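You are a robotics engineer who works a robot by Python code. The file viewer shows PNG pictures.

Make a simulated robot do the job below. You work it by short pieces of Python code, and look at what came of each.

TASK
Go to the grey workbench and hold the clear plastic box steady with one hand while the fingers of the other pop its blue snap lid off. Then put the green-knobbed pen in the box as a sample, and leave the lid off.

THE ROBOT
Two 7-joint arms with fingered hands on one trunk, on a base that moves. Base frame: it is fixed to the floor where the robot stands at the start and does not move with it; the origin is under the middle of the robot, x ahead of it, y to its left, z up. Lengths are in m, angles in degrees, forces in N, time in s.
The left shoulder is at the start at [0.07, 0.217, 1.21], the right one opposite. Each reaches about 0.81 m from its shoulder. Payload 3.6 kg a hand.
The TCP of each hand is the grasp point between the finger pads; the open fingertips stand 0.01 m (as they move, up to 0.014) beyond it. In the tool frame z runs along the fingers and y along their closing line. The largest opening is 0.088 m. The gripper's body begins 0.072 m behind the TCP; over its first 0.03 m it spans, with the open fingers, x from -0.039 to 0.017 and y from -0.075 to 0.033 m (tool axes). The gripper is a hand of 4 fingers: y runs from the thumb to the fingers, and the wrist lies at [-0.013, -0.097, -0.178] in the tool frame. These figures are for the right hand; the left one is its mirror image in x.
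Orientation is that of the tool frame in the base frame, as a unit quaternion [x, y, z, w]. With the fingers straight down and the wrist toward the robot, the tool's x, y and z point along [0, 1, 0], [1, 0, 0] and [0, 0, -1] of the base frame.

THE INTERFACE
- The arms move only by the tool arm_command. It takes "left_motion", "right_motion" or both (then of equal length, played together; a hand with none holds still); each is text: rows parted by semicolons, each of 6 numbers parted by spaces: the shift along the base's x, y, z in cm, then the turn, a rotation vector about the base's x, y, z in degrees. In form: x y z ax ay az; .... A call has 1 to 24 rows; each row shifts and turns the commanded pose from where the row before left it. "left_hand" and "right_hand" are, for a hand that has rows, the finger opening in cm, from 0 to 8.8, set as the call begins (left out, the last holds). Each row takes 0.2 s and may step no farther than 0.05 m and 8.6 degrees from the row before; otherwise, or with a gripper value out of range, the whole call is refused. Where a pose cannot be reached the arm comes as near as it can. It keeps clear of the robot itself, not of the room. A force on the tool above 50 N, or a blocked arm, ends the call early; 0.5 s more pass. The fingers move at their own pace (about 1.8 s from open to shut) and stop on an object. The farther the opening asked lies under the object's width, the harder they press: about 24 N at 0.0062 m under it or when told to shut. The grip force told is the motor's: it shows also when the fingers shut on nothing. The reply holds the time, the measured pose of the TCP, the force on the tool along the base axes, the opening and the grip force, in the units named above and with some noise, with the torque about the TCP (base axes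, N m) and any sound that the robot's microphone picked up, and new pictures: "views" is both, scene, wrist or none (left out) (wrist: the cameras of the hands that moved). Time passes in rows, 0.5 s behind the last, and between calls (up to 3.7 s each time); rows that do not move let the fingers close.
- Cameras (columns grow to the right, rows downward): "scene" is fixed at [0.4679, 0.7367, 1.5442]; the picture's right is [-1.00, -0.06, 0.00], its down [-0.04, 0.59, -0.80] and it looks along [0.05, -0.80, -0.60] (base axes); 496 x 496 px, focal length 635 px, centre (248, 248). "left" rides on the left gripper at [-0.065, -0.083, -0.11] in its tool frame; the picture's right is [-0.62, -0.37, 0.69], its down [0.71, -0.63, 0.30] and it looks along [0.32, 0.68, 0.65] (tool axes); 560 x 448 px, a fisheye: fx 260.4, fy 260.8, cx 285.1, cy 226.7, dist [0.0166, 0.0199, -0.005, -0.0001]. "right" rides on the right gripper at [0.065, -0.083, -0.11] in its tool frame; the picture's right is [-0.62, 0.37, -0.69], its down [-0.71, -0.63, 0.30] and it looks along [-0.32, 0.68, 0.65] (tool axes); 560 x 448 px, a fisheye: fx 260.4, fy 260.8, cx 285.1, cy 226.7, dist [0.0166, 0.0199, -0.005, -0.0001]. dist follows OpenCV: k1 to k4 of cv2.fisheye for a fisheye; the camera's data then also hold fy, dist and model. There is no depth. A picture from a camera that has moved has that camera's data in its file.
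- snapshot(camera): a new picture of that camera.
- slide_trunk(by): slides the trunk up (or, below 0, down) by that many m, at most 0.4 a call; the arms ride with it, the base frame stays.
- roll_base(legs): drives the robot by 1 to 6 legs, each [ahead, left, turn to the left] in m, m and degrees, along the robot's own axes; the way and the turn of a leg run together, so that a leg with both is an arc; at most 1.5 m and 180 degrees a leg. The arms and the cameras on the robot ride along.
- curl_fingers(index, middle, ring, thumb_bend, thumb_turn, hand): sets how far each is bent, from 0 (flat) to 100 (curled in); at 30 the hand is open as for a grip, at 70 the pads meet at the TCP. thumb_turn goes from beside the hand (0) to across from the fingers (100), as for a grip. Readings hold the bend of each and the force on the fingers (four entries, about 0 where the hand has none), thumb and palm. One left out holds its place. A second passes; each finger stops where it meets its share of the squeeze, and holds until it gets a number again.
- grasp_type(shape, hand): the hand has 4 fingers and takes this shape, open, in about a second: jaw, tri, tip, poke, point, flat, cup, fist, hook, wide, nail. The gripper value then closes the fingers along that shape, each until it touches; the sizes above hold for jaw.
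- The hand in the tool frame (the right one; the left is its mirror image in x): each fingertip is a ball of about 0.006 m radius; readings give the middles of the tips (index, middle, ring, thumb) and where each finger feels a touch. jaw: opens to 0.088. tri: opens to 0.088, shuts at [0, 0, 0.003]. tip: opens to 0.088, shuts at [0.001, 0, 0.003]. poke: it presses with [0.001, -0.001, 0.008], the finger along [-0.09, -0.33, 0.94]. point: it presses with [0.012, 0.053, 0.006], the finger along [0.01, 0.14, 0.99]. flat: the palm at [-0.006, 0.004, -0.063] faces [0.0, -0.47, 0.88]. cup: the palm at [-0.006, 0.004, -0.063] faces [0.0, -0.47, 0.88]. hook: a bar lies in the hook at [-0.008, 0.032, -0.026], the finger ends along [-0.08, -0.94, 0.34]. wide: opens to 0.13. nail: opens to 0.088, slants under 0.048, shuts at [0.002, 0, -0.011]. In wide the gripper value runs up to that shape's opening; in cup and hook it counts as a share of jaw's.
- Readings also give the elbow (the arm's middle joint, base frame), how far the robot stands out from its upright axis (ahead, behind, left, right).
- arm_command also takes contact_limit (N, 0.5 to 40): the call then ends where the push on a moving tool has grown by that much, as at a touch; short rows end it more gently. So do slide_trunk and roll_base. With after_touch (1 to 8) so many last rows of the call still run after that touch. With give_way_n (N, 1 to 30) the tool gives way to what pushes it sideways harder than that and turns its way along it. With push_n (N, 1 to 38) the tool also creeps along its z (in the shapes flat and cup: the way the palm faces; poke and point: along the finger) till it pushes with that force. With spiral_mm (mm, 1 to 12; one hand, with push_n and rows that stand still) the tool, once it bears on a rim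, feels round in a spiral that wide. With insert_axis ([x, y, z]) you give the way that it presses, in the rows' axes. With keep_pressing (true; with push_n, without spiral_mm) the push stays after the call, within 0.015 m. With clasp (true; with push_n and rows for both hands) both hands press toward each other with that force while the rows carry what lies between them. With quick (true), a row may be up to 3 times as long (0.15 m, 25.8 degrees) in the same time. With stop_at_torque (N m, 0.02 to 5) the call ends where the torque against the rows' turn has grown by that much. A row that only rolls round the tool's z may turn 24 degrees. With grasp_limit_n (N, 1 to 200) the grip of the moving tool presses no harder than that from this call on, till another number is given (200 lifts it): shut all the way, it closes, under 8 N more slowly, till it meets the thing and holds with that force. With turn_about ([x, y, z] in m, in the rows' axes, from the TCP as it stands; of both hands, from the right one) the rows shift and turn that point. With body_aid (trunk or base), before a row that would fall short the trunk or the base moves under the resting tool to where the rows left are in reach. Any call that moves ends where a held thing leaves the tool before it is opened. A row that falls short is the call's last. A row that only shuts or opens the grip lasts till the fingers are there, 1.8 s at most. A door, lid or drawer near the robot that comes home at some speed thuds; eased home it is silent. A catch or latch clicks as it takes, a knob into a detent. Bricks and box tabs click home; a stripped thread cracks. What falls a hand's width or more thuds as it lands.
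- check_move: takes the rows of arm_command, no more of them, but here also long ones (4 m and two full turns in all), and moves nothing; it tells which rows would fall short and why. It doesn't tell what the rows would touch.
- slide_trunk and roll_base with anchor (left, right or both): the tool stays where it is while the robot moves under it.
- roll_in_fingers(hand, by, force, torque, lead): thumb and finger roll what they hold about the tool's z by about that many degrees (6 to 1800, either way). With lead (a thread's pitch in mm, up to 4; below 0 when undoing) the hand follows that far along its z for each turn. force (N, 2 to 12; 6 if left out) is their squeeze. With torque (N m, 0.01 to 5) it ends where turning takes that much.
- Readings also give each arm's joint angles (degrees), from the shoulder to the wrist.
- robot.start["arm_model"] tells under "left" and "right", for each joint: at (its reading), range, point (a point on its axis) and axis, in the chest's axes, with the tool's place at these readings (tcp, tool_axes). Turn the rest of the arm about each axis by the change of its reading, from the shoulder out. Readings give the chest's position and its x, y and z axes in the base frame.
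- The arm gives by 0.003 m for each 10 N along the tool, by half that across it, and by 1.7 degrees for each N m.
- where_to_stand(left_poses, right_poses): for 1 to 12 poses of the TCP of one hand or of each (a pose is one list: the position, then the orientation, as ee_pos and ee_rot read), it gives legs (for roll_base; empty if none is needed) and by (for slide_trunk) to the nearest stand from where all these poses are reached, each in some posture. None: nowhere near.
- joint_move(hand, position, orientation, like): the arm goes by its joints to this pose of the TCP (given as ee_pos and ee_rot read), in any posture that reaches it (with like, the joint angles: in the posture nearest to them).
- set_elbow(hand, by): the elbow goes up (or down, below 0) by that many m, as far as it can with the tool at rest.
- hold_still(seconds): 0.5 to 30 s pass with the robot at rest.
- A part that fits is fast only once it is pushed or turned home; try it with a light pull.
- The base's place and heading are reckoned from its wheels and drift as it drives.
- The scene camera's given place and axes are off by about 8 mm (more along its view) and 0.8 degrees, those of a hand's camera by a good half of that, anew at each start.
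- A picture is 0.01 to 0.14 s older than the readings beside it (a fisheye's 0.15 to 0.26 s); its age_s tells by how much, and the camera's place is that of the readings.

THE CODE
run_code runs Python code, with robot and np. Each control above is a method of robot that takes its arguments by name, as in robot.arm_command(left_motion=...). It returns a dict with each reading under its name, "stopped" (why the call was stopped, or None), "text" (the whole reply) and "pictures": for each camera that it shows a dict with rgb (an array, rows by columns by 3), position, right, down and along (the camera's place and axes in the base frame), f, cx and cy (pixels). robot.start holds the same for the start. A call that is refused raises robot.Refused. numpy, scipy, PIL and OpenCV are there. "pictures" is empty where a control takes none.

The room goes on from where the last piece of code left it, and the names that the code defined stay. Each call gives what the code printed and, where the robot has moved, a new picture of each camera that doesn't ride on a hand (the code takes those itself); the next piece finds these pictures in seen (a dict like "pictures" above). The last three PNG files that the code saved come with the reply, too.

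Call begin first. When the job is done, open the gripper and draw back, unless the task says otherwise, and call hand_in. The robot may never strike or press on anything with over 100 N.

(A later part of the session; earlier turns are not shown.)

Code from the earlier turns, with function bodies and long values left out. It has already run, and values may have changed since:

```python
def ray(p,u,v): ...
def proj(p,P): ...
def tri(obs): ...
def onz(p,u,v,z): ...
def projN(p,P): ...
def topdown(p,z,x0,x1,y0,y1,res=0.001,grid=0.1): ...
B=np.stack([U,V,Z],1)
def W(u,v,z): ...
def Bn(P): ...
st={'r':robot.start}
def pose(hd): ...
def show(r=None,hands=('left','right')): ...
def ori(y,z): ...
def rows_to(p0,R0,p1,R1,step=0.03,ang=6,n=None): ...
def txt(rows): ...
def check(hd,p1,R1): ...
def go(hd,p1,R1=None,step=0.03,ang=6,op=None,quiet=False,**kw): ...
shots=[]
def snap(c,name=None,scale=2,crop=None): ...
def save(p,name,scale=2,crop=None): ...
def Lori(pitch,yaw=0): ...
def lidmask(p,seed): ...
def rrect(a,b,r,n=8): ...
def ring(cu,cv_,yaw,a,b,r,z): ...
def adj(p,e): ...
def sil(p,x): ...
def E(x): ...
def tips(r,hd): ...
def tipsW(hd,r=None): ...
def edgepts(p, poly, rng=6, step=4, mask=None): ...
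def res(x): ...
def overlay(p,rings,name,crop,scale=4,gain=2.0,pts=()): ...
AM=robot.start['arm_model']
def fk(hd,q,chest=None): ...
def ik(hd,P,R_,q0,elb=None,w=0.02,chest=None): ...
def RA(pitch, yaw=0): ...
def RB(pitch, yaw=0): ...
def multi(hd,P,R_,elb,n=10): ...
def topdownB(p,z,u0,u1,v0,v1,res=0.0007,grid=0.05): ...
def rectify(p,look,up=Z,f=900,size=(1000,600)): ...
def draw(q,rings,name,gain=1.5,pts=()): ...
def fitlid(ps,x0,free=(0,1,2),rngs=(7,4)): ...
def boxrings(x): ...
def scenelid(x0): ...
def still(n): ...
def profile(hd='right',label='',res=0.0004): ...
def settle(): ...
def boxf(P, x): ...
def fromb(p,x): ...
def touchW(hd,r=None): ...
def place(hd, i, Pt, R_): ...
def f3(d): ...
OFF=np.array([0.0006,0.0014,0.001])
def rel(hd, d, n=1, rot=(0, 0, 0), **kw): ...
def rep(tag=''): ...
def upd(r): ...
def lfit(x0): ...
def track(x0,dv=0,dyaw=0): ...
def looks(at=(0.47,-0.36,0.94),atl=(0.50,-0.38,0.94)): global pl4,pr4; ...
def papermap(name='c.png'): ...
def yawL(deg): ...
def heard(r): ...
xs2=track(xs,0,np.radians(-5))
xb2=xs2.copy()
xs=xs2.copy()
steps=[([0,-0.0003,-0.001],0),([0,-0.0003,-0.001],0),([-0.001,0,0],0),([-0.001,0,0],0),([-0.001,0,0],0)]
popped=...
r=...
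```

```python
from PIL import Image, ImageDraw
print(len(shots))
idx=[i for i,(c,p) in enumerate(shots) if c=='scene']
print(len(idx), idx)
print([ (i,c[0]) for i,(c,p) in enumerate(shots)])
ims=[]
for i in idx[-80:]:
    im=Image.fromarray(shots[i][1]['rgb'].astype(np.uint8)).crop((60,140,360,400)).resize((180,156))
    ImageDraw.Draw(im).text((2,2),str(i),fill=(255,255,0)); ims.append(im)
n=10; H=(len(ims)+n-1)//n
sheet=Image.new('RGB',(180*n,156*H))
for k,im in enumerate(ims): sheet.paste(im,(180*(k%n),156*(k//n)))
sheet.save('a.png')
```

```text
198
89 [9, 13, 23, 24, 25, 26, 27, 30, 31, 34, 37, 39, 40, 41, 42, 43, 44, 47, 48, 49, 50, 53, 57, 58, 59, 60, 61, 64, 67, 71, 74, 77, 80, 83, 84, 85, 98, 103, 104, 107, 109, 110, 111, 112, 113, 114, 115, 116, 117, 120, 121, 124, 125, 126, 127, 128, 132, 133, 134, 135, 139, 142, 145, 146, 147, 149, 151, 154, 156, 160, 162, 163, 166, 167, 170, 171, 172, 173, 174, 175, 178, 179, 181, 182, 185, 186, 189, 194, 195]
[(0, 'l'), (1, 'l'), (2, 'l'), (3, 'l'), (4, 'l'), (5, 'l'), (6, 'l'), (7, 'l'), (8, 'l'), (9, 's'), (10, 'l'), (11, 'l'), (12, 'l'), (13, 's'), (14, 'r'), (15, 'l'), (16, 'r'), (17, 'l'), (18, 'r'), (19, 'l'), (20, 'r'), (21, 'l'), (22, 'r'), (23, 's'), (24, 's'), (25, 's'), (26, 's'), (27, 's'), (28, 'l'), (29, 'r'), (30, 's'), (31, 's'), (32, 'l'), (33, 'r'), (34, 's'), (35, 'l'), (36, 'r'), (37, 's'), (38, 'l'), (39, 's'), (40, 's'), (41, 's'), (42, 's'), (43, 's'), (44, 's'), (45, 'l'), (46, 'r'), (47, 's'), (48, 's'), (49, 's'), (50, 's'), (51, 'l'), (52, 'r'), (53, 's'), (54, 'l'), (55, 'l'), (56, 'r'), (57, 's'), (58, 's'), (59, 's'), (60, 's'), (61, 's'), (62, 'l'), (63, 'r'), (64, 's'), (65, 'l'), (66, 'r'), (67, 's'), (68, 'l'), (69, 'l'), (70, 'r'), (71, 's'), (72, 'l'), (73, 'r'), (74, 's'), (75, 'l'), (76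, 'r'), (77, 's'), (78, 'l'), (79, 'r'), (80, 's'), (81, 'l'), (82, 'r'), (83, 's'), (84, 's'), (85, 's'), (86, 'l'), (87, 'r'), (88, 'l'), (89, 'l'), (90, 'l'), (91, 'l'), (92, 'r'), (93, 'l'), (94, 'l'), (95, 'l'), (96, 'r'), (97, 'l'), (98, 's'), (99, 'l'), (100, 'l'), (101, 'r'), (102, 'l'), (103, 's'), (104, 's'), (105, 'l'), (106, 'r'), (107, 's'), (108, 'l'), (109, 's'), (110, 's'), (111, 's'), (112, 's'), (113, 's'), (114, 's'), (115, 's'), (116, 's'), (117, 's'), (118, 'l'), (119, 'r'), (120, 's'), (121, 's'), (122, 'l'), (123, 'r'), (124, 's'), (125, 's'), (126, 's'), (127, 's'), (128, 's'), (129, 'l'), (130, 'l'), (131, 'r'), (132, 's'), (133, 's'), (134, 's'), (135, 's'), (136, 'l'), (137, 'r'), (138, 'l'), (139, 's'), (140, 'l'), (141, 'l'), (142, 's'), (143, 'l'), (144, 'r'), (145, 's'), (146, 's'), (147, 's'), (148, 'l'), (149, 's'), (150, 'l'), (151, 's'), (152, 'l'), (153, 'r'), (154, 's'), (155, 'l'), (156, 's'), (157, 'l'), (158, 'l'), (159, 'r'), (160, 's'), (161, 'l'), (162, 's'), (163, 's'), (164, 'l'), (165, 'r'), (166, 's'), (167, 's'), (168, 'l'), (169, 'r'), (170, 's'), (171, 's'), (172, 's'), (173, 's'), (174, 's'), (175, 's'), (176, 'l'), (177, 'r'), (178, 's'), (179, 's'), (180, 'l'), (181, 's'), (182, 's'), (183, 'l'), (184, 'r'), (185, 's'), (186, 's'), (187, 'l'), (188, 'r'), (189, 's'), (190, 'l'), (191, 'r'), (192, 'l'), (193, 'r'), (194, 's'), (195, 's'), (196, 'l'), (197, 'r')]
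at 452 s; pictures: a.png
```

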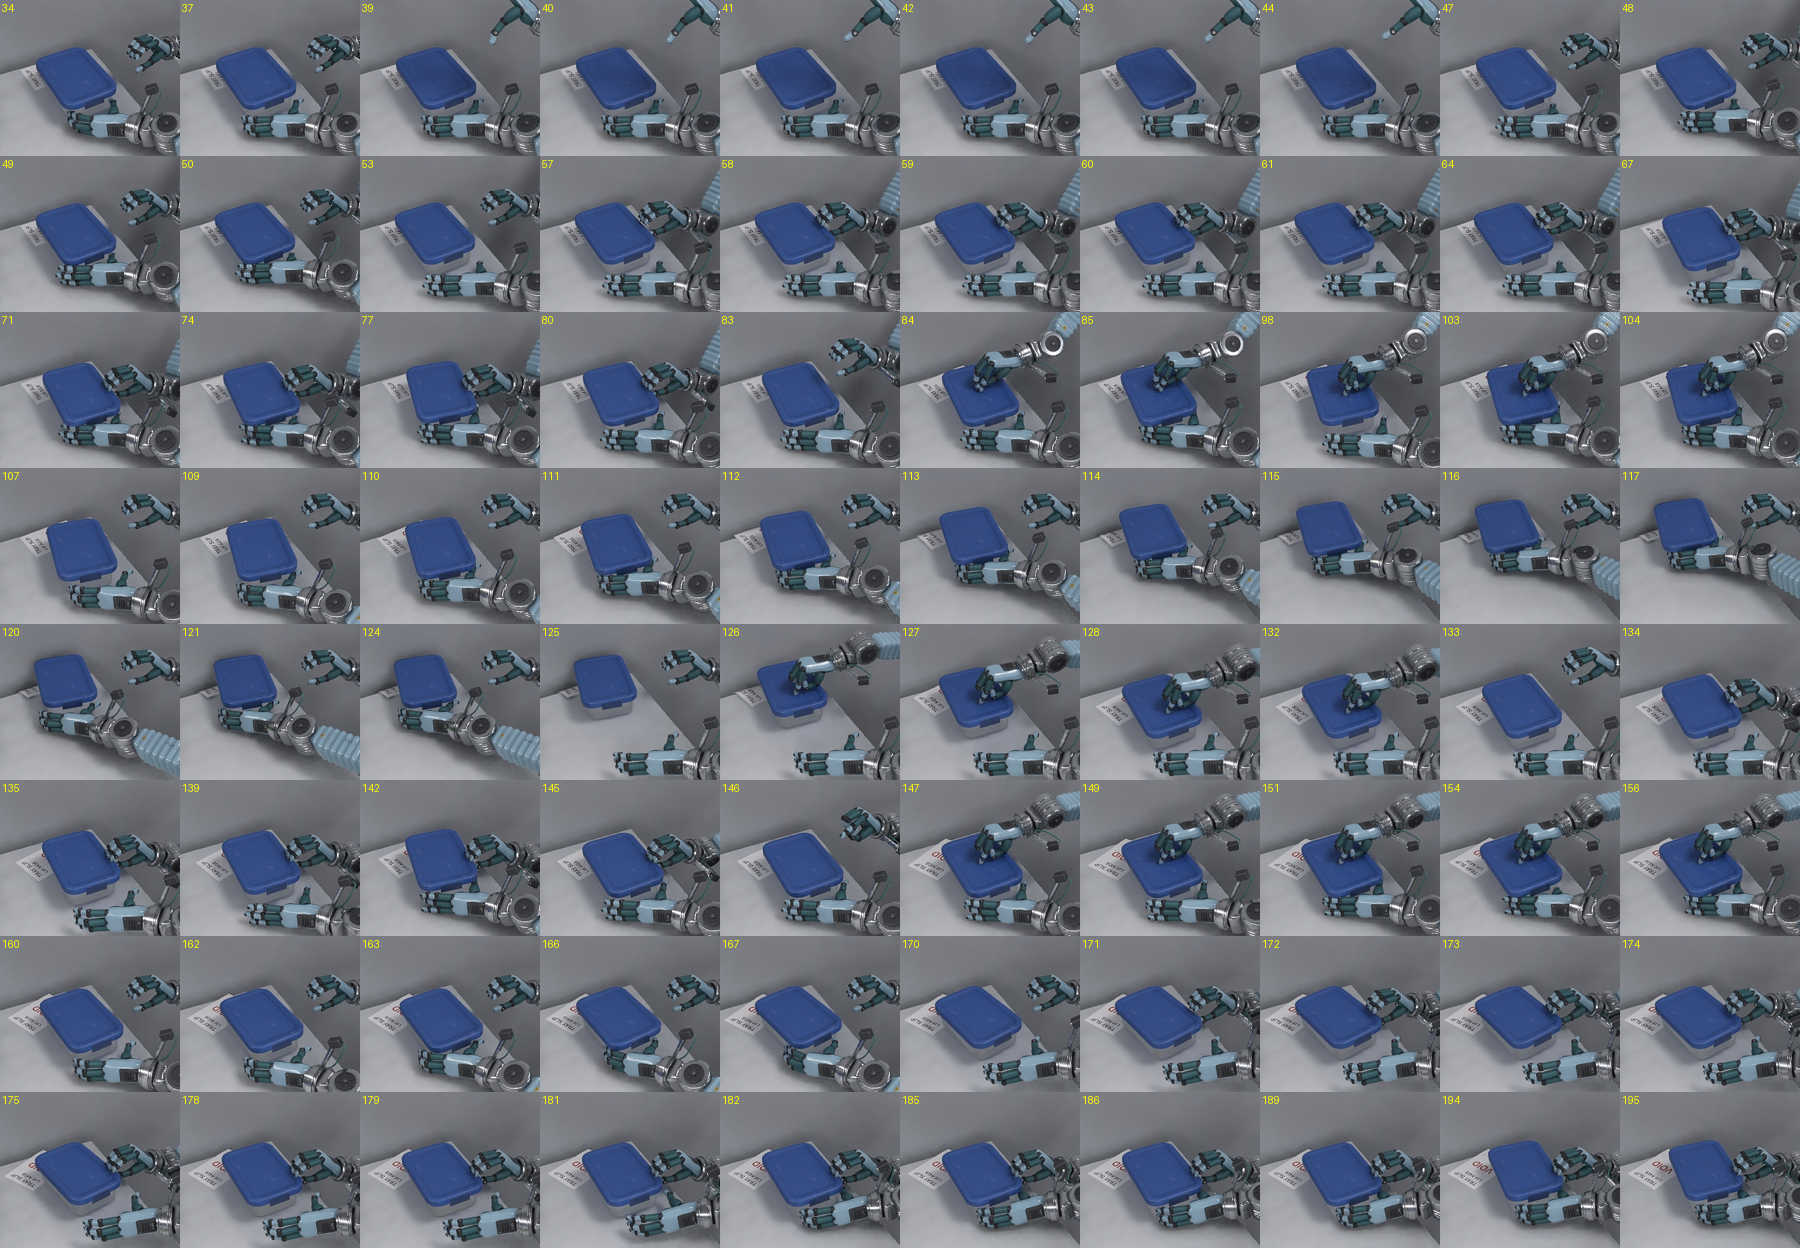

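```python
def sheetof(ids,name,crop=None,sc=1.5,n=2):
    ims=[]
    for i in ids:
        im=Image.fromarray(shots[i][1]['rgb'].astype(np.uint8))
        if crop: im=im.crop(crop)
        im=im.resize((int(im.width*sc),int(im.height*sc)),Image.BICUBIC); ImageDraw.Draw(im).text((2,2),str(i),fill=(255,255,0)); ims.append(im)
    H=(len(ims)+n-1)//n; w,h=ims[0].size
    s=Image.new('RGB',(w*n,h*H))
    for k,im in enumerate(ims): s.paste(im,(w*(k%n),h*(k//n)))
    s.save(name)
sheetof([118,122],'a.png',sc=1.6)
sheetof([119,123],'b.png',sc=1.6)
sheetof([117,120,121,124],'c.png',crop=(90,160,290,340),sc=3.5)
for i in (118,122): print(Bn(shots[i][1]['position']))
```

```text
[ 0.4318 -0.277   1.0182]
[ 0.4768 -0.2475  1.0145]
at 452 s; pictures: a.png, b.png, c.png
```

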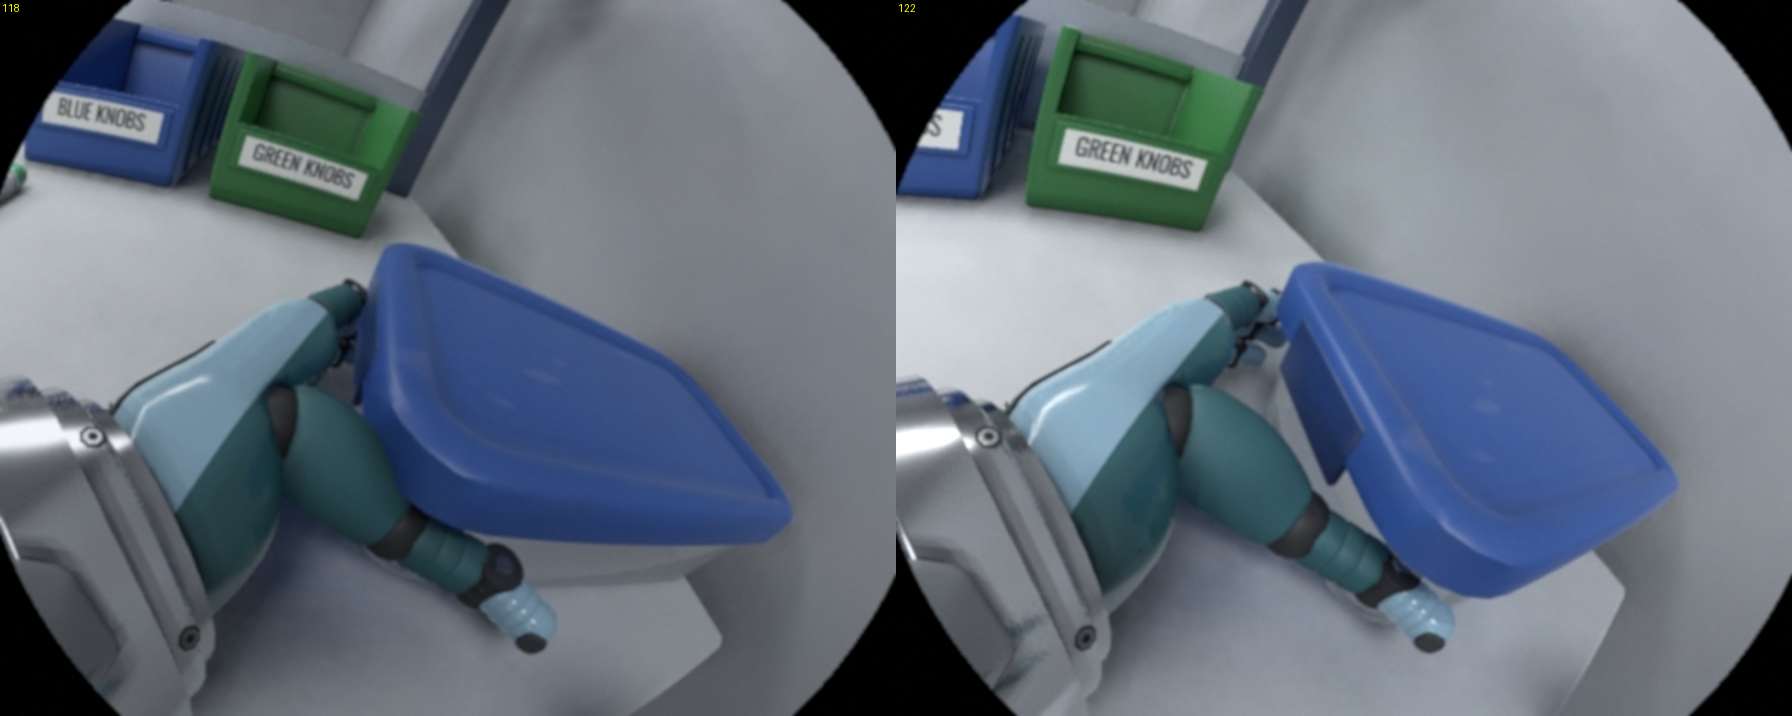

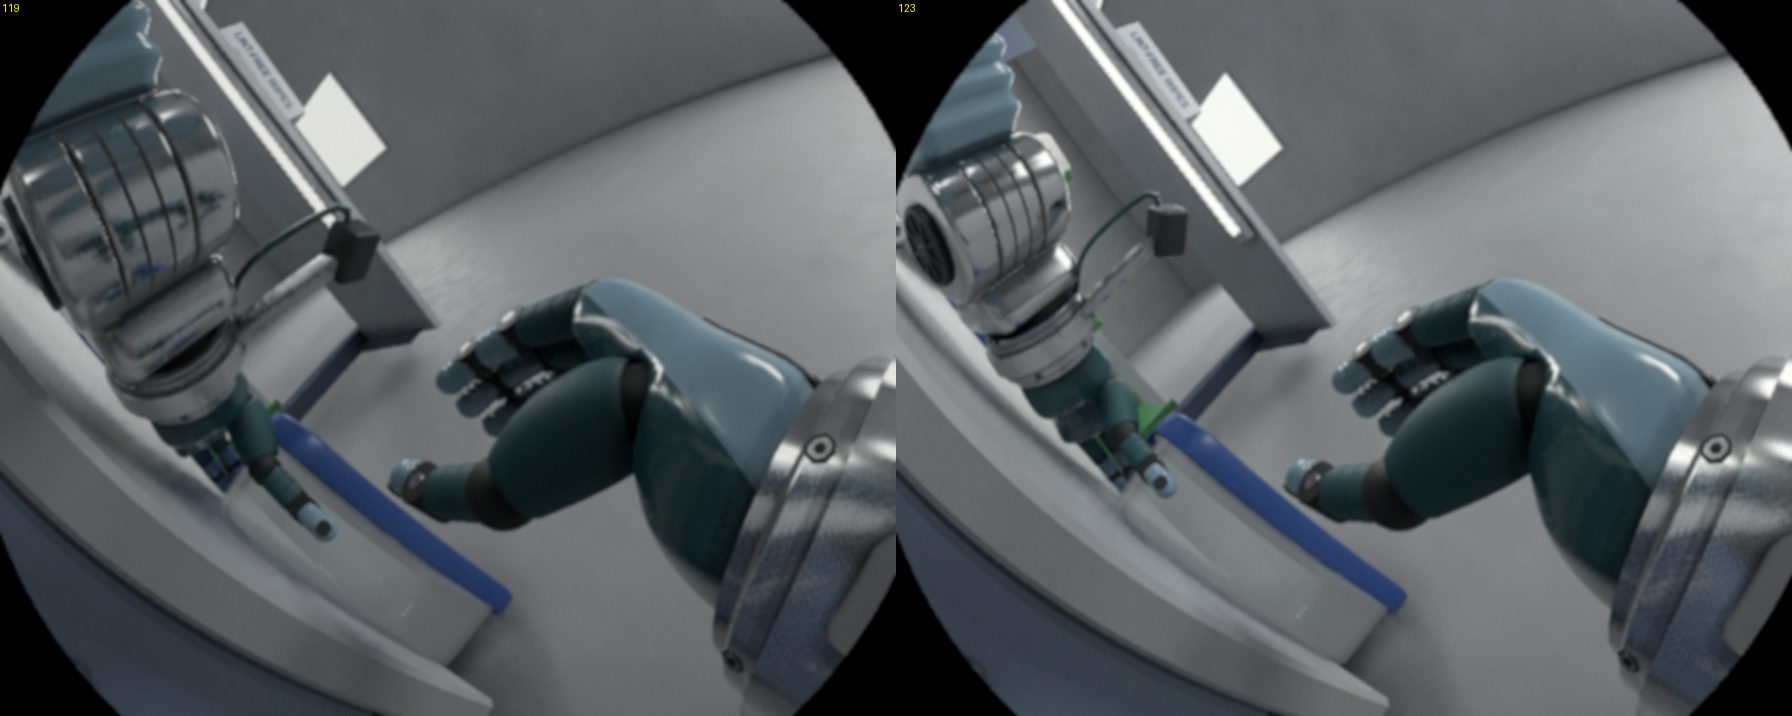

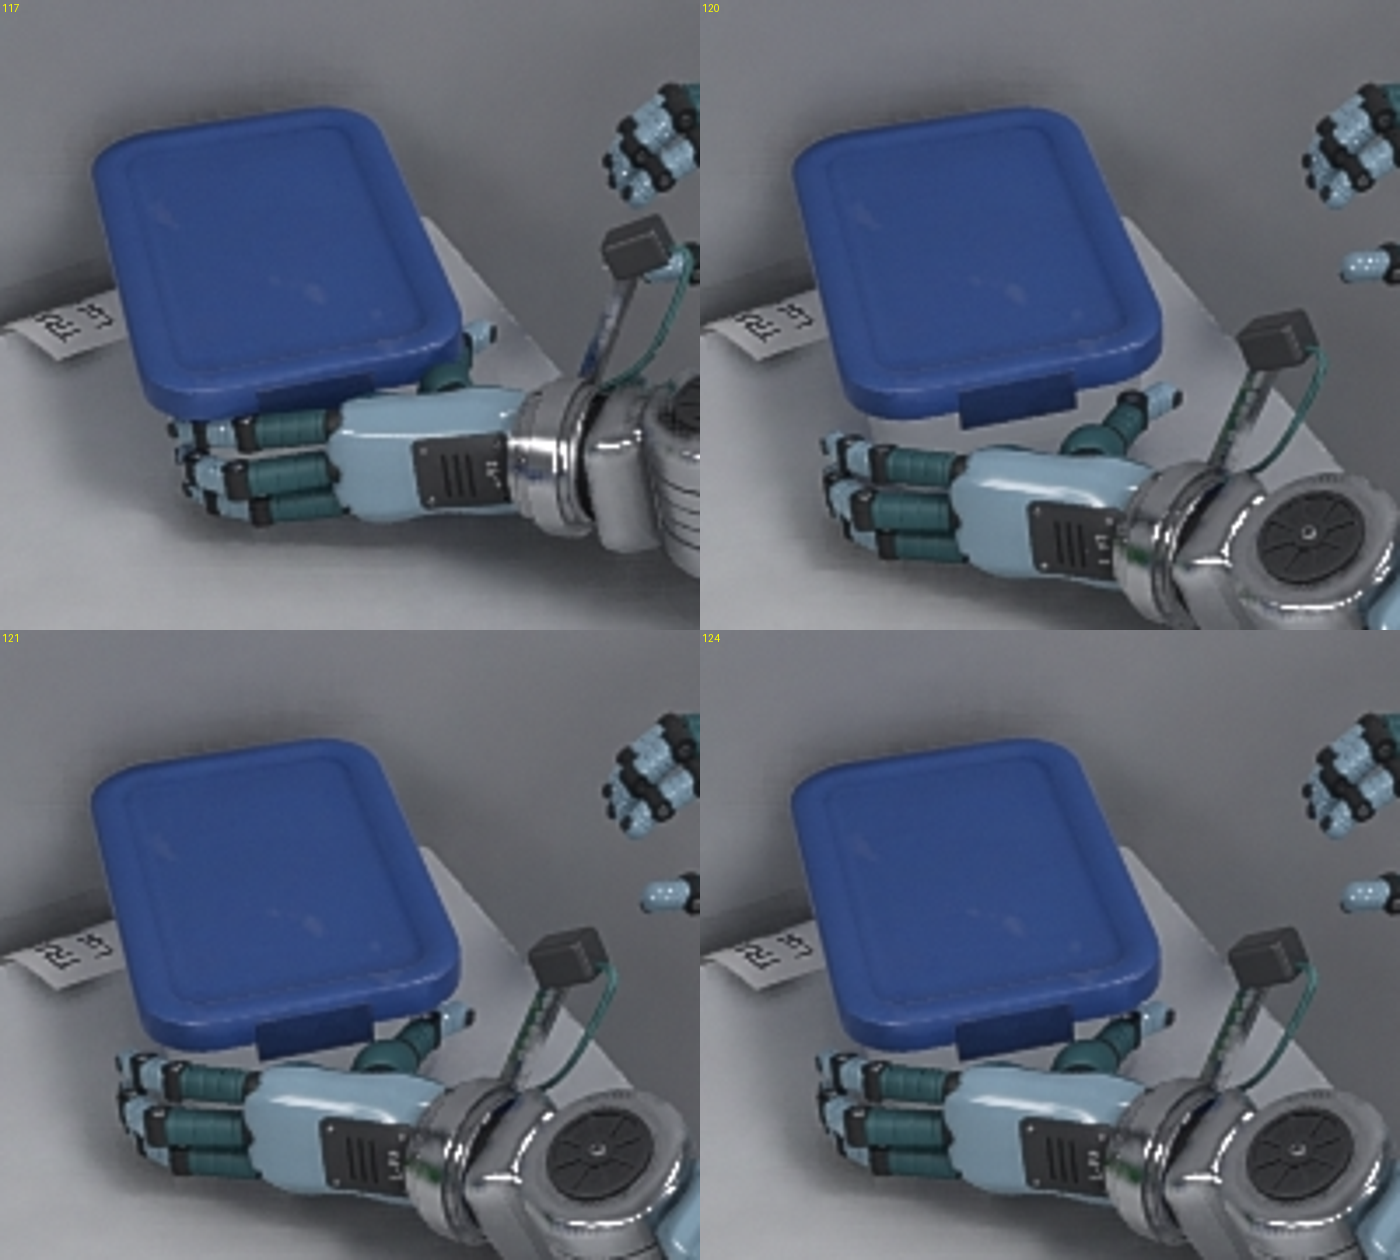

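```python
r=rel('right',[-0.025,0,0.0],3,right_hand=3.0,grasp_limit_n=200); show(r,('right',))
r=rel('left',[-0.003,0.004,0.002],2,left_hand=12.5); r=rel('left',[-0.005,0.03,0.004],4); show(r,('left',))
xs=track(xs,-0.004,np.radians(-2)); xb=xs.copy(); xb[:3]+=OFF; print(xb[:2],np.degrees(xb[2]))
papermap()
```

```text
t 452.7 stopped: None
  right uvz [ 0.4196 -0.2429  0.9656] y [0.2  0.01 0.98] z [ 0.98  0.06 -0.2 ] F [ 0.7  0.4 -0.5] T [ 0.03  0.02 -0.01] open 0.0296 grip 0.1
      elbow [-0.091 -0.232  0.95 ] q [0.6, 25.9, -26.8, 97.1, 10.0, 30.8, 14.6] ff [0.1, 0.0, 0.0, 0.0, 0.0, 0.0] bend [56.0, 57.0, 56.0, 57.0, 100.0]
t 454.7 stopped: None
  left uvz [ 0.5071 -0.2056  0.9362] y [ 0.96  0.28 -0.  ] z [ 0.28 -0.93 -0.24] F [ 0.2  0.1 -0.1] T [-0.02 -0.01  0.05] open 0.1251 grip 0.1
      elbow [0.301 0.254 0.965] q [20.4, 20.3, -50.3, 97.1, -41.8, -47.9, 154.5] ff [0.0, 0.0, 0.0, 0.0, 0.0, 0.0] bend [15.0, 17.0, 14.0, 0.0, 100.0]
fit [ 0.5187 -0.3166 -0.1718] [62] 0.29
[ 0.5193 -0.3152] -9.784760876683228
at 455 s; pictures: scene, c.png
```

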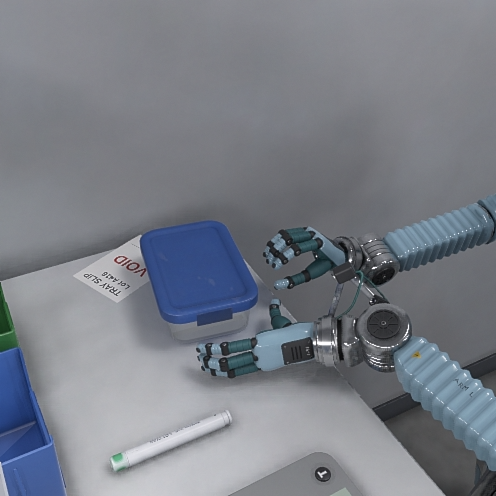

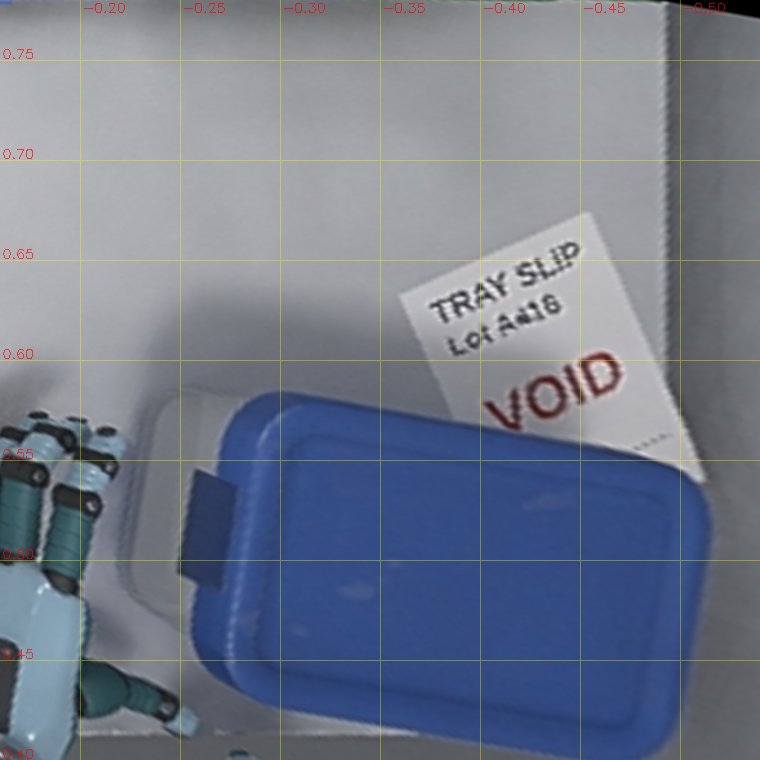

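```python
print(np.array(AM['left']['range'])); print(np.array(AM['right']['range']))
qL=np.array(st['r']['left_joint angles']); qR=np.array(st['r']['right_joint angles'])
for yaw in (0,-10,-20,-30):
  for ez in (0.97,1.03,1.09):
    q,e,a,pts=ik('left',W(0.531,-0.22,0.932),Lori(14,yaw),qL,elb=(2,ez))
    print('L',yaw,q.round(0),round(e,4),round(a,1),'elb',Bn(pts[3]).round(3),'wr',Bn(pts[5]).round(3))
for pitch in (0,-5,10):
  for ev_ in (-0.2,-0.3,-0.38):
    q0=qR.copy(); q0[6]-=170
    q,e,a,pts=ik('right',W(0.452,-0.24,0.965),RB(pitch,0),q0,elb=(1,ev_))
    print('R',pitch,q.round(0),round(e,4),round(a,1),'elb',Bn(pts[3]).round(3),'wr',Bn(pts[5]).round(3))
```

```text
[[ -66.  170.]
 [ -23.  147.]
 [-147.  147.]
 [   2.  144.]
 [-164.  164.]
 [-115.  115.]
 [-172.  172.]]
[[ -66.  170.]
 [ -23.  147.]
 [-147.  147.]
 [   2.  144.]
 [-164.  164.]
 [-115.  115.]
 [-172.  172.]]
L 0 [ 21.  21. -41.  90. -21. -23. 133.] 0.0 0.0 elb [0.308 0.254 0.97 ] wr [ 0.434 -0.044  0.963]
L 0 [ 41.  33. -69.  90. -33. -31. 170.] 0.0 0.0 elb [0.378 0.268 1.03 ] wr [ 0.434 -0.044  0.963]
L 0 [ 43.  34. -72.  90. -33. -32. 172.] 0.0001 0.1 elb [0.383 0.267 1.036] wr [ 0.434 -0.044  0.963]
L -10 [ 21.  20. -36.  87.  24. -14.  86.] 0.0 0.0 elb [0.308 0.253 0.97 ] wr [ 0.466 -0.03   0.963]
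L -10 [ 40.  34. -65.  87. -29. -16. 164.] 0.0 0.0 elb [0.378 0.274 1.03 ] wr [ 0.466 -0.03   0.963]
L -10 [ 43.  35. -70.  87. -34. -17. 172.] 0.0001 0.1 elb [0.387 0.274 1.041] wr [ 0.466 -0.03   0.963]
L -20 [ 22.  17. -29.  81.  73. -22.  32.] 0.0 0.0 elb [0.308 0.239 0.97 ] wr [ 0.5   -0.022  0.963]
L -20 [ 40.  33. -61.  81.  66.  -2.  66.] 0.0 0.0 elb [0.378 0.271 1.03 ] wr [ 0.5   -0.022  0.963]
L -20 [ 44.  35. -67.  81. -36.  -1. 172.] 0.0001 0.1 elb [0.388 0.272 1.043] wr [ 0.5   -0.022  0.963]
L -30 [ 43.  32. -61.  73. -41.  16. 172.] 0.0002 0.1 elb [0.386 0.258 1.038] wr [ 0.535 -0.019  0.962]
L -30 [ 43.  32. -61.  73. -40.  16. 172.] 0.0 0.0 elb [0.386 0.258 1.039] wr [ 0.535 -0.019  0.963]
L -30 [ 60.  36. -88.  73.  26.  14. 123.] 0.0 0.0 elb [0.418 0.255 1.09 ] wr [ 0.535 -0.019  0.963]
R 0 [  14.   23.  -30.  114.   22.  -59. -172.] 0.0001 0.1 elb [-0.034 -0.252  0.964] wr [ 0.274 -0.227  1.062]
R 0 [  22.   33.  -40.  114.   25.  -55. -160.] 0.0 0.0 elb [-0.035 -0.3    0.996] wr [ 0.274 -0.227  1.062]
R 0 [  60.   49.  -83.  114.   26.  -43. -127.] 0.0 0.0 elb [-0.007 -0.38   1.112] wr [ 0.274 -0.227  1.062]
R -5 [  12.   24.  -30.  114.   21.  -52. -172.] 0.0001 0.1 elb [-0.046 -0.249  0.962] wr [ 0.266 -0.227  1.046]
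R -5 [  20.   35.  -41.  114.   21.  -48. -158.] 0.0 0.0 elb [-0.045 -0.3    0.995] wr [ 0.266 -0.227  1.046]
R -5 [  59.   50.  -85.  114.   16.  -38. -119.] 0.0 0.0 elb [-0.012 -0.38   1.11 ] wr [ 0.266 -0.227  1.046]
R 10 [  20.   21.  -31.  112.   25.  -74. -172.] 0.0001 0.1 elb [-0.006 -0.257  0.971] wr [ 0.294 -0.227  1.091]
R 10 [  28.   30.  -40.  112.   31.  -69. -163.] 0.0 0.0 elb [-0.009 -0.3    1.   ] wr [ 0.294 -0.227  1.091]
R 10 [  65.   47.  -82.  112.   41.  -52. -136.] 0.0 0.0 elb [ 0.01  -0.38   1.123] wr [ 0.294 -0.227  1.091]
at 455 s; pictures: none, as the robot has not moved
```

```python
def Rgo_box(ub,vb,z,pitch,**kw):
    return go('right',B@fromb([ub,vb,z],xb),RA(pitch,np.degrees(xb[2])),**kw)
r=rel('left',[0.0,0.025,0.004],3)
Rgo_box(-0.095,0.048,0.964,11,step=0.015,ang=4,op=3.0)
Rgo_box(-0.074,0.048,0.963,11,step=0.006,ang=4,op=3.0)
r=settle(); rep('pre')
looks(at=(0.46,-0.26,0.95),atl=(0.48,-0.26,0.95))
```

```text
t 457.0 stopped: None
  right uvz [ 0.4333 -0.2529  0.9645] y [ 0.19 -0.03  0.98] z [ 0.97 -0.16 -0.19] F [ 0.3 -0.2  0.1] T [ 0.    0.   -0.03] open 0.0302 grip 0.1
      elbow [-0.075 -0.172  0.936] q [-3.5, 12.3, -20.3, 96.9, 8.9, 26.8, 1.8] ff [0.0, 0.0, 0.0, 0.1, 0.0, 0.0] bend [56.0, 57.0, 56.0, 57.0, 100.0]
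t 458.2 stopped: None
  right uvz [ 0.4536 -0.2557  0.962 ] y [ 0.19 -0.04  0.98] z [ 0.97 -0.17 -0.19] F [-0.3  0.2 -0.9] T [ 0.01  0.01 -0.03] open 0.0302 grip 0.1
      elbow [-0.057 -0.175  0.938] q [0.3, 10.0, -21.0, 92.1, 8.6, 27.1, 1.2] ff [0.0, 0.1, 0.0, 0.1, 0.0, 0.0] bend [56.0, 57.0, 56.0, 57.0, 100.0]
pre 
   l F [-0.5 -0.5 -0.1] ff [0.0, 0.0, 0.0, 0.0, 0.0, 0.0] grip 0.1 tips [[0.0236, 0.1687, 0.9467], [0.0234, 0.1706, 0.9326], [-0.1002, 0.1088, 0.9425]] touch {}
   r F [-0.  -0.6  0.5] ff [0.0, 0.1, 0.1, 0.0, 0.1, 0.0] grip 0.1 tips [[-0.068, 0.053, 0.9818], [-0.0683, 0.0388, 0.9826], [-0.0769, 0.0479, 0.9407]] touch {}
at 459 s; pictures: scene, b.png, a.png
```

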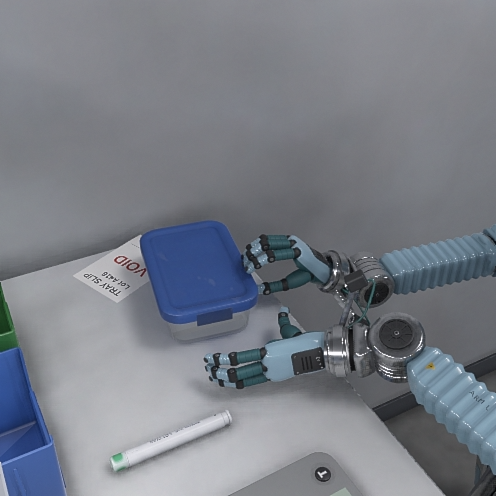

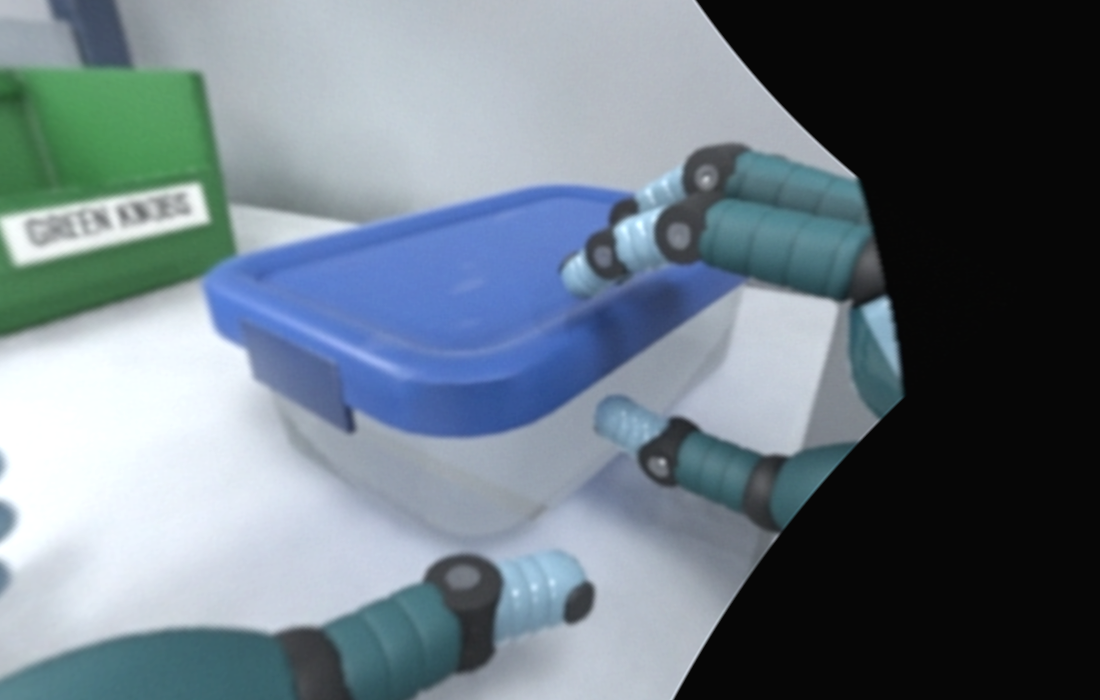

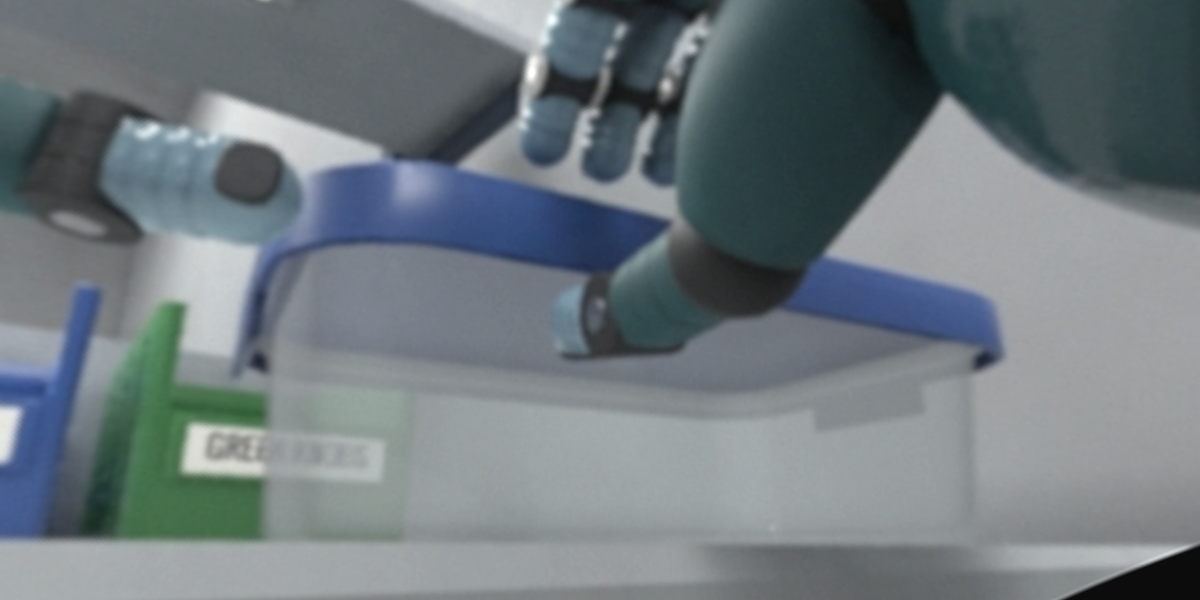

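```python
c,s=np.cos(xb[2]),np.sin(xb[2])
rel('right',[0.0045*c,0.0045*s,0.0005],2)
r=upd(robot.arm_command(right_motion=still(8),right_hand=0,grasp_limit_n=20)); rep('pinched')
rel('right',[0.0,0.022,0.0],8); rep('shift')
xs=track(xs,0.022,0); xb=xs.copy(); xb[:3]+=OFF; print(xb[:2],np.degrees(xb[2])); rep('fit')
papermap()
```

```text
pinched 
   l F [-0.1 -0.   0.7] ff [0.0, 0.1, 0.0, 0.0, 0.0, 0.1] grip 0.0 tips [[0.0234, 0.1687, 0.9468], [0.0232, 0.1706, 0.9327], [-0.1004, 0.1088, 0.9426]] touch {}
   r F [-0.7 -0.8  1.8] ff [11.1, 6.4, 2.4, 0.1, 17.4, 0.1] grip 20.0 tips [[-0.0645, 0.0541, 0.9739], [-0.0646, 0.0381, 0.9734], [-0.0713, 0.0478, 0.9498]] touch {0: [-0.0646, 0.0548, 0.9706], 1: [-0.0645, 0.038, 0.9697], 2: [-0.0674, 0.0239, 0.9707], 3: [-0.0696, 0.0477, 0.9534]}
shift 
   l F [-0.9 -0.9 -0.3] ff [0.0, 0.0, 0.0, 0.0, 0.0, 0.0] grip 0.1 tips [[0.0233, 0.1686, 0.9469], [0.0232, 0.1705, 0.9328], [-0.1004, 0.1087, 0.9427]] touch {}
   r F [-0.  -1.7  2.8] ff [10.9, 6.8, 3.3, 0.0, 18.2, 0.1] grip 20.3 tips [[-0.0682, 0.0752, 0.9728], [-0.0682, 0.0592, 0.9722], [-0.0737, 0.0688, 0.9489]] touch {0: [-0.068, 0.0753, 0.9705], 1: [-0.0691, 0.0591, 0.9692], 2: [-0.0708, 0.0451, 0.9693], 3: [-0.0739, 0.0686, 0.9525]}
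fit [ 0.5169 -0.2962 -0.2057] [51] 0.26
[ 0.5175 -0.2948] -11.726056212402373
fit 
   l F [-0.9 -0.9 -0.3] ff [0.0, 0.0, 0.0, 0.0, 0.0, 0.0] grip 0.1 tips [[0.0236, 0.1497, 0.9469], [0.0233, 0.1516, 0.9328], [-0.0981, 0.0857, 0.9427]] touch {}
   r F [-0.  -1.7  2.8] ff [10.9, 6.8, 3.3, 0.0, 18.2, 0.1] grip 20.3 tips [[-0.0647, 0.0533, 0.9728], [-0.0643, 0.0373, 0.9722], [-0.07, 0.0467, 0.9489]] touch {0: [-0.0645, 0.0534, 0.9705], 1: [-0.0651, 0.0371, 0.9692], 2: [-0.0664, 0.0231, 0.9693], 3: [-0.0703, 0.0465, 0.9525]}
at 464 s; pictures: scene, c.png
```

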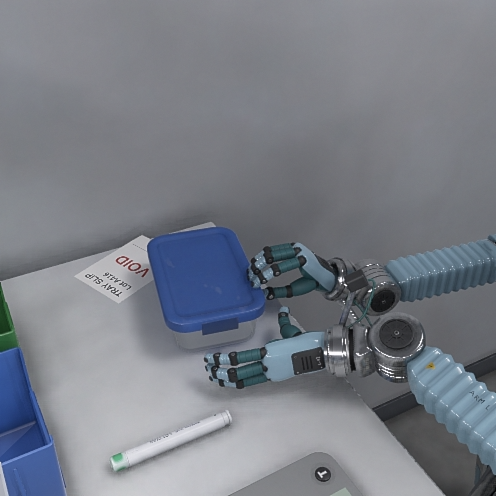

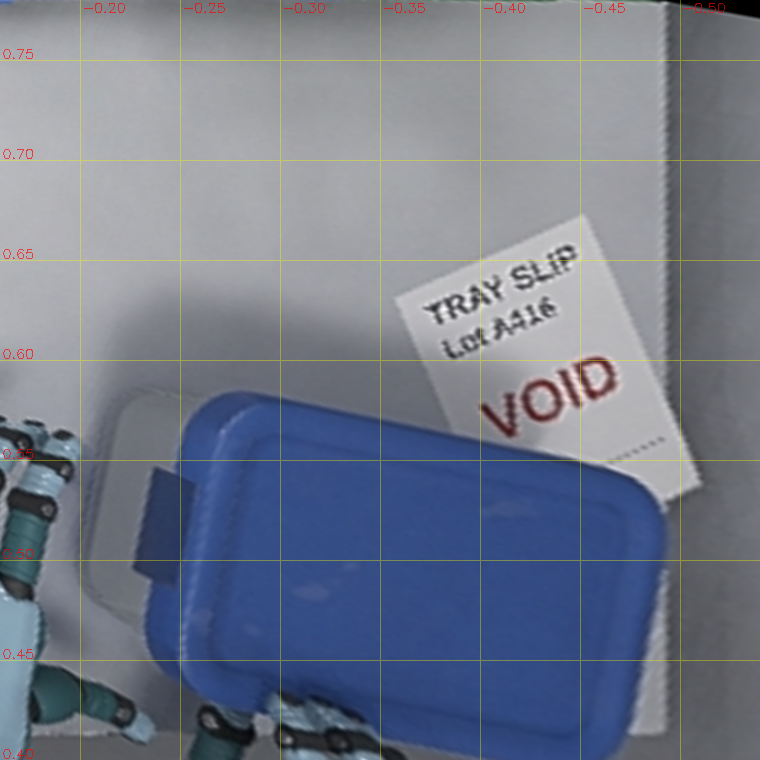

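```python
def movebox(tu,tv,tyaw,dz=0,n=None):
    # rigid transform of right hand so that box goes from xb to target
    P,R_=pose('right'); pb=boxf(Bn(P),xb)[0]; xt=xb.copy(); xt[:3]=[tu,tv,np.radians(tyaw)]
    dy=xt[2]-xb[2]; Pt=fromb(pb,xt); d=Pt-Bn(P); d[2]=dz
    n=n or int(max(2,np.linalg.norm(d)/0.003,abs(np.degrees(dy))/1.5))
    return rel('right',d,n,rot=(0,0,np.degrees(dy)))
def refit(tu=None,tv=None,tyaw=None):
    global xs,xb
    g=xs.copy()
    if tu is not None: g[:3]=np.array([tu,tv,np.radians(tyaw)])-OFF
    xs=track(g); xb=xs.copy(); xb[:3]+=OFF; print('box',xb[:2].round(4),np.degrees(xb[2]).round(1))
rel('right',[0,0,0.001],1); settle(); print(Bn(st['r']['right_mean force']))
movebox(0.515,-0.285,-2); refit(0.515,-0.285,-3); rep('a')
movebox(0.515,-0.285,8); refit(0.515,-0.285,7); rep('b'); show()
papermap()
```

```text
[-0.122  -0.9456  1.35  ]
fit [ 0.5119 -0.2899 -0.0966] [57] 0.27
box [ 0.5125 -0.2885] -5.5
a 
   l F [-0.6 -0.1  0.2] ff [0.1, 0.1, 0.0, 0.0, 0.1, 0.1] grip 0.1 tips [[0.0455, 0.1403, 0.9468], [0.0454, 0.1422, 0.9327], [-0.0825, 0.0899, 0.9426]] touch {}
   r F [ 0.6 -0.6  0.7] ff [10.3, 6.6, 2.7, 0.1, 18.8, 0.1] grip 19.7 tips [[-0.0667, 0.055, 0.972], [-0.0659, 0.0391, 0.9728], [-0.0704, 0.0485, 0.9497]] touch {0: [-0.0665, 0.0559, 0.9699], 1: [-0.0662, 0.0392, 0.9697], 2: [-0.0678, 0.0246, 0.9702], 3: [-0.0708, 0.0484, 0.9532]}
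fit [ 0.5135 -0.2899  0.1156] [59] 0.27
box [ 0.5141 -0.2885] 6.7
b 
   l F [ 0.1 -0.1  0.4] ff [0.0, 0.1, 0.0, 0.1, 0.0, 0.1] grip 0.1 tips [[0.0724, 0.1277, 0.9466], [0.0728, 0.1296, 0.9325], [-0.0633, 0.1054, 0.9424]] touch {}
   r F [ 0.5 -0.2  0.6] ff [10.4, 6.3, 1.9, 0.0, 18.8, 0.0] grip 20.5 tips [[-0.0671, 0.0549, 0.9715], [-0.0659, 0.0391, 0.9723], [-0.0714, 0.0484, 0.9487]] touch {0: [-0.0675, 0.0549, 0.9693], 1: [-0.0656, 0.0391, 0.9691], 2: [-0.068, 0.0247, 0.9693], 3: [-0.0699, 0.0482, 0.9527]}
t 468.7 stopped: None
  left uvz [ 0.5082 -0.1814  0.9395] y [ 0.96  0.28 -0.  ] z [ 0.28 -0.93 -0.24] F [ 0.1 -0.1  0.4] T [0.03 0.01 0.03] open 0.1251 grip 0.1
      elbow [0.299 0.279 0.971] q [18.3, 25.1, -49.7, 102.4, -40.3, -48.5, 154.8] ff [0.0, 0.1, 0.0, 0.1, 0.0, 0.1] bend [15.0, 17.0, 14.0, 0.0, 100.0]
  right uvz [ 0.438  -0.2495  0.9639] y [0.18 0.04 0.98] z [ 0.96  0.22 -0.19] F [ 0.5 -0.2  0.6] T [-0.01 -0.09 -0.05] open 0.0098 grip 20.5
      elbow [-0.059 -0.274  0.974] q [12.2, 30.8, -35.0, 87.5, 8.9, 38.2, 26.0] ff [10.4, 6.3, 1.9, 0.0, 18.8, 0.0] bend [68.0, 67.0, 68.0, 62.0, 100.0]
   right_touch [[0.0069, 0.0061, 0.0033], [-0.009, 0.0059, 0.0035], [-0.0231, 0.0054, -0.0004], [0.0005, -0.0108, 0.0033]]
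at 469 s; pictures: scene, c.png
```

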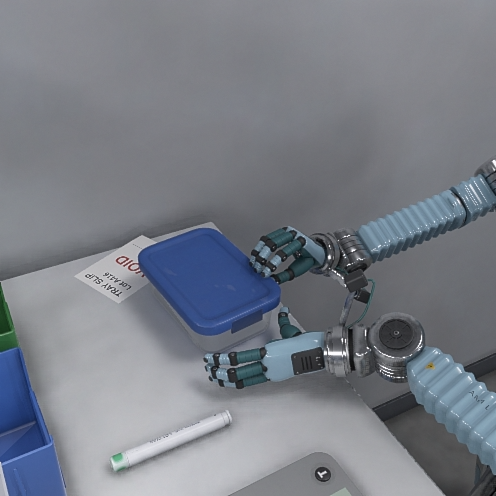

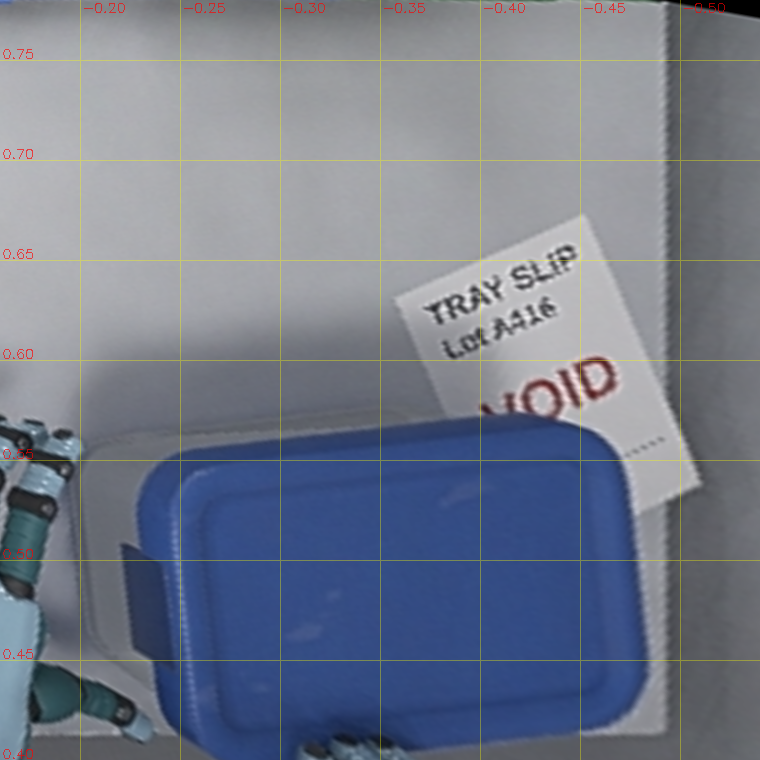

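```python
def Lgo_box(ub,vb,z,pitch,yawrel,**kw):
    return go('left',B@fromb([ub,vb,z],xb),Lori(pitch,np.degrees(xb[2])+yawrel),**kw)
Pt=B@fromb([0.012,0.112,0.936],xb); check('left',Pt,Lori(14,np.degrees(xb[2])-20))
r=Lgo_box(0.012,0.112,0.936,14,-5,step=0.01,ang=3,quiet=True)
r=Lgo_box(0.012,0.112,0.936,14,-20,step=0.01,ang=3); rep('L')
looks(at=(0.48,-0.22,0.94),atl=(0.54,-0.23,0.93))
```

```text
every row is in reach
left fingertips at the last pose, as now bent (base frame): [[0.59, 0.148, 0.943], [0.591, 0.15, 0.929], [0.589, 0.156, 0.916], [0.46, 0.106, 0.938]]
t 471.7 stopped: None
  left uvz [ 0.5126 -0.1773  0.9364] y [ 0.97 -0.23 -0.  ] z [-0.23 -0.94 -0.24] F [-0.1 -0.9 -0.2] T [-0.    0.01 -0.04] open 0.1251 grip 0.1
      elbow [0.359 0.319 1.021] q [29.7, 40.6, -55.4, 96.2, -16.3, -10.9, 146.5] ff [0.0, 0.0, 0.1, 0.1, 0.0, 0.0] bend [15.0, 17.0, 14.0, 0.0, 100.0]
   right_touch [[0.0072, 0.006, 0.0042], [-0.0092, 0.0062, 0.0022], [-0.022, 0.0048, 0.0014], [0.0011, -0.0113, 0.0014]]
L 
   l F [-0.1 -0.9 -0.2] ff [0.0, 0.0, 0.1, 0.1, 0.0, 0.0] grip 0.1 tips [[0.0787, 0.0956, 0.9435], [0.08, 0.097, 0.9293], [-0.0499, 0.144, 0.9393]] touch {}
   r F [ 0.9  0.4 -0.1] ff [10.4, 6.3, 2.1, 0.1, 18.9, 0.0] grip 20.3 tips [[-0.0671, 0.0551, 0.9715], [-0.066, 0.0392, 0.9723], [-0.0715, 0.0485, 0.9487]] touch {0: [-0.0667, 0.0554, 0.969], 1: [-0.0668, 0.0389, 0.9696], 2: [-0.0665, 0.0261, 0.9684], 3: [-0.072, 0.0487, 0.9525]}
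at 472 s; pictures: scene, b.png, a.png
```

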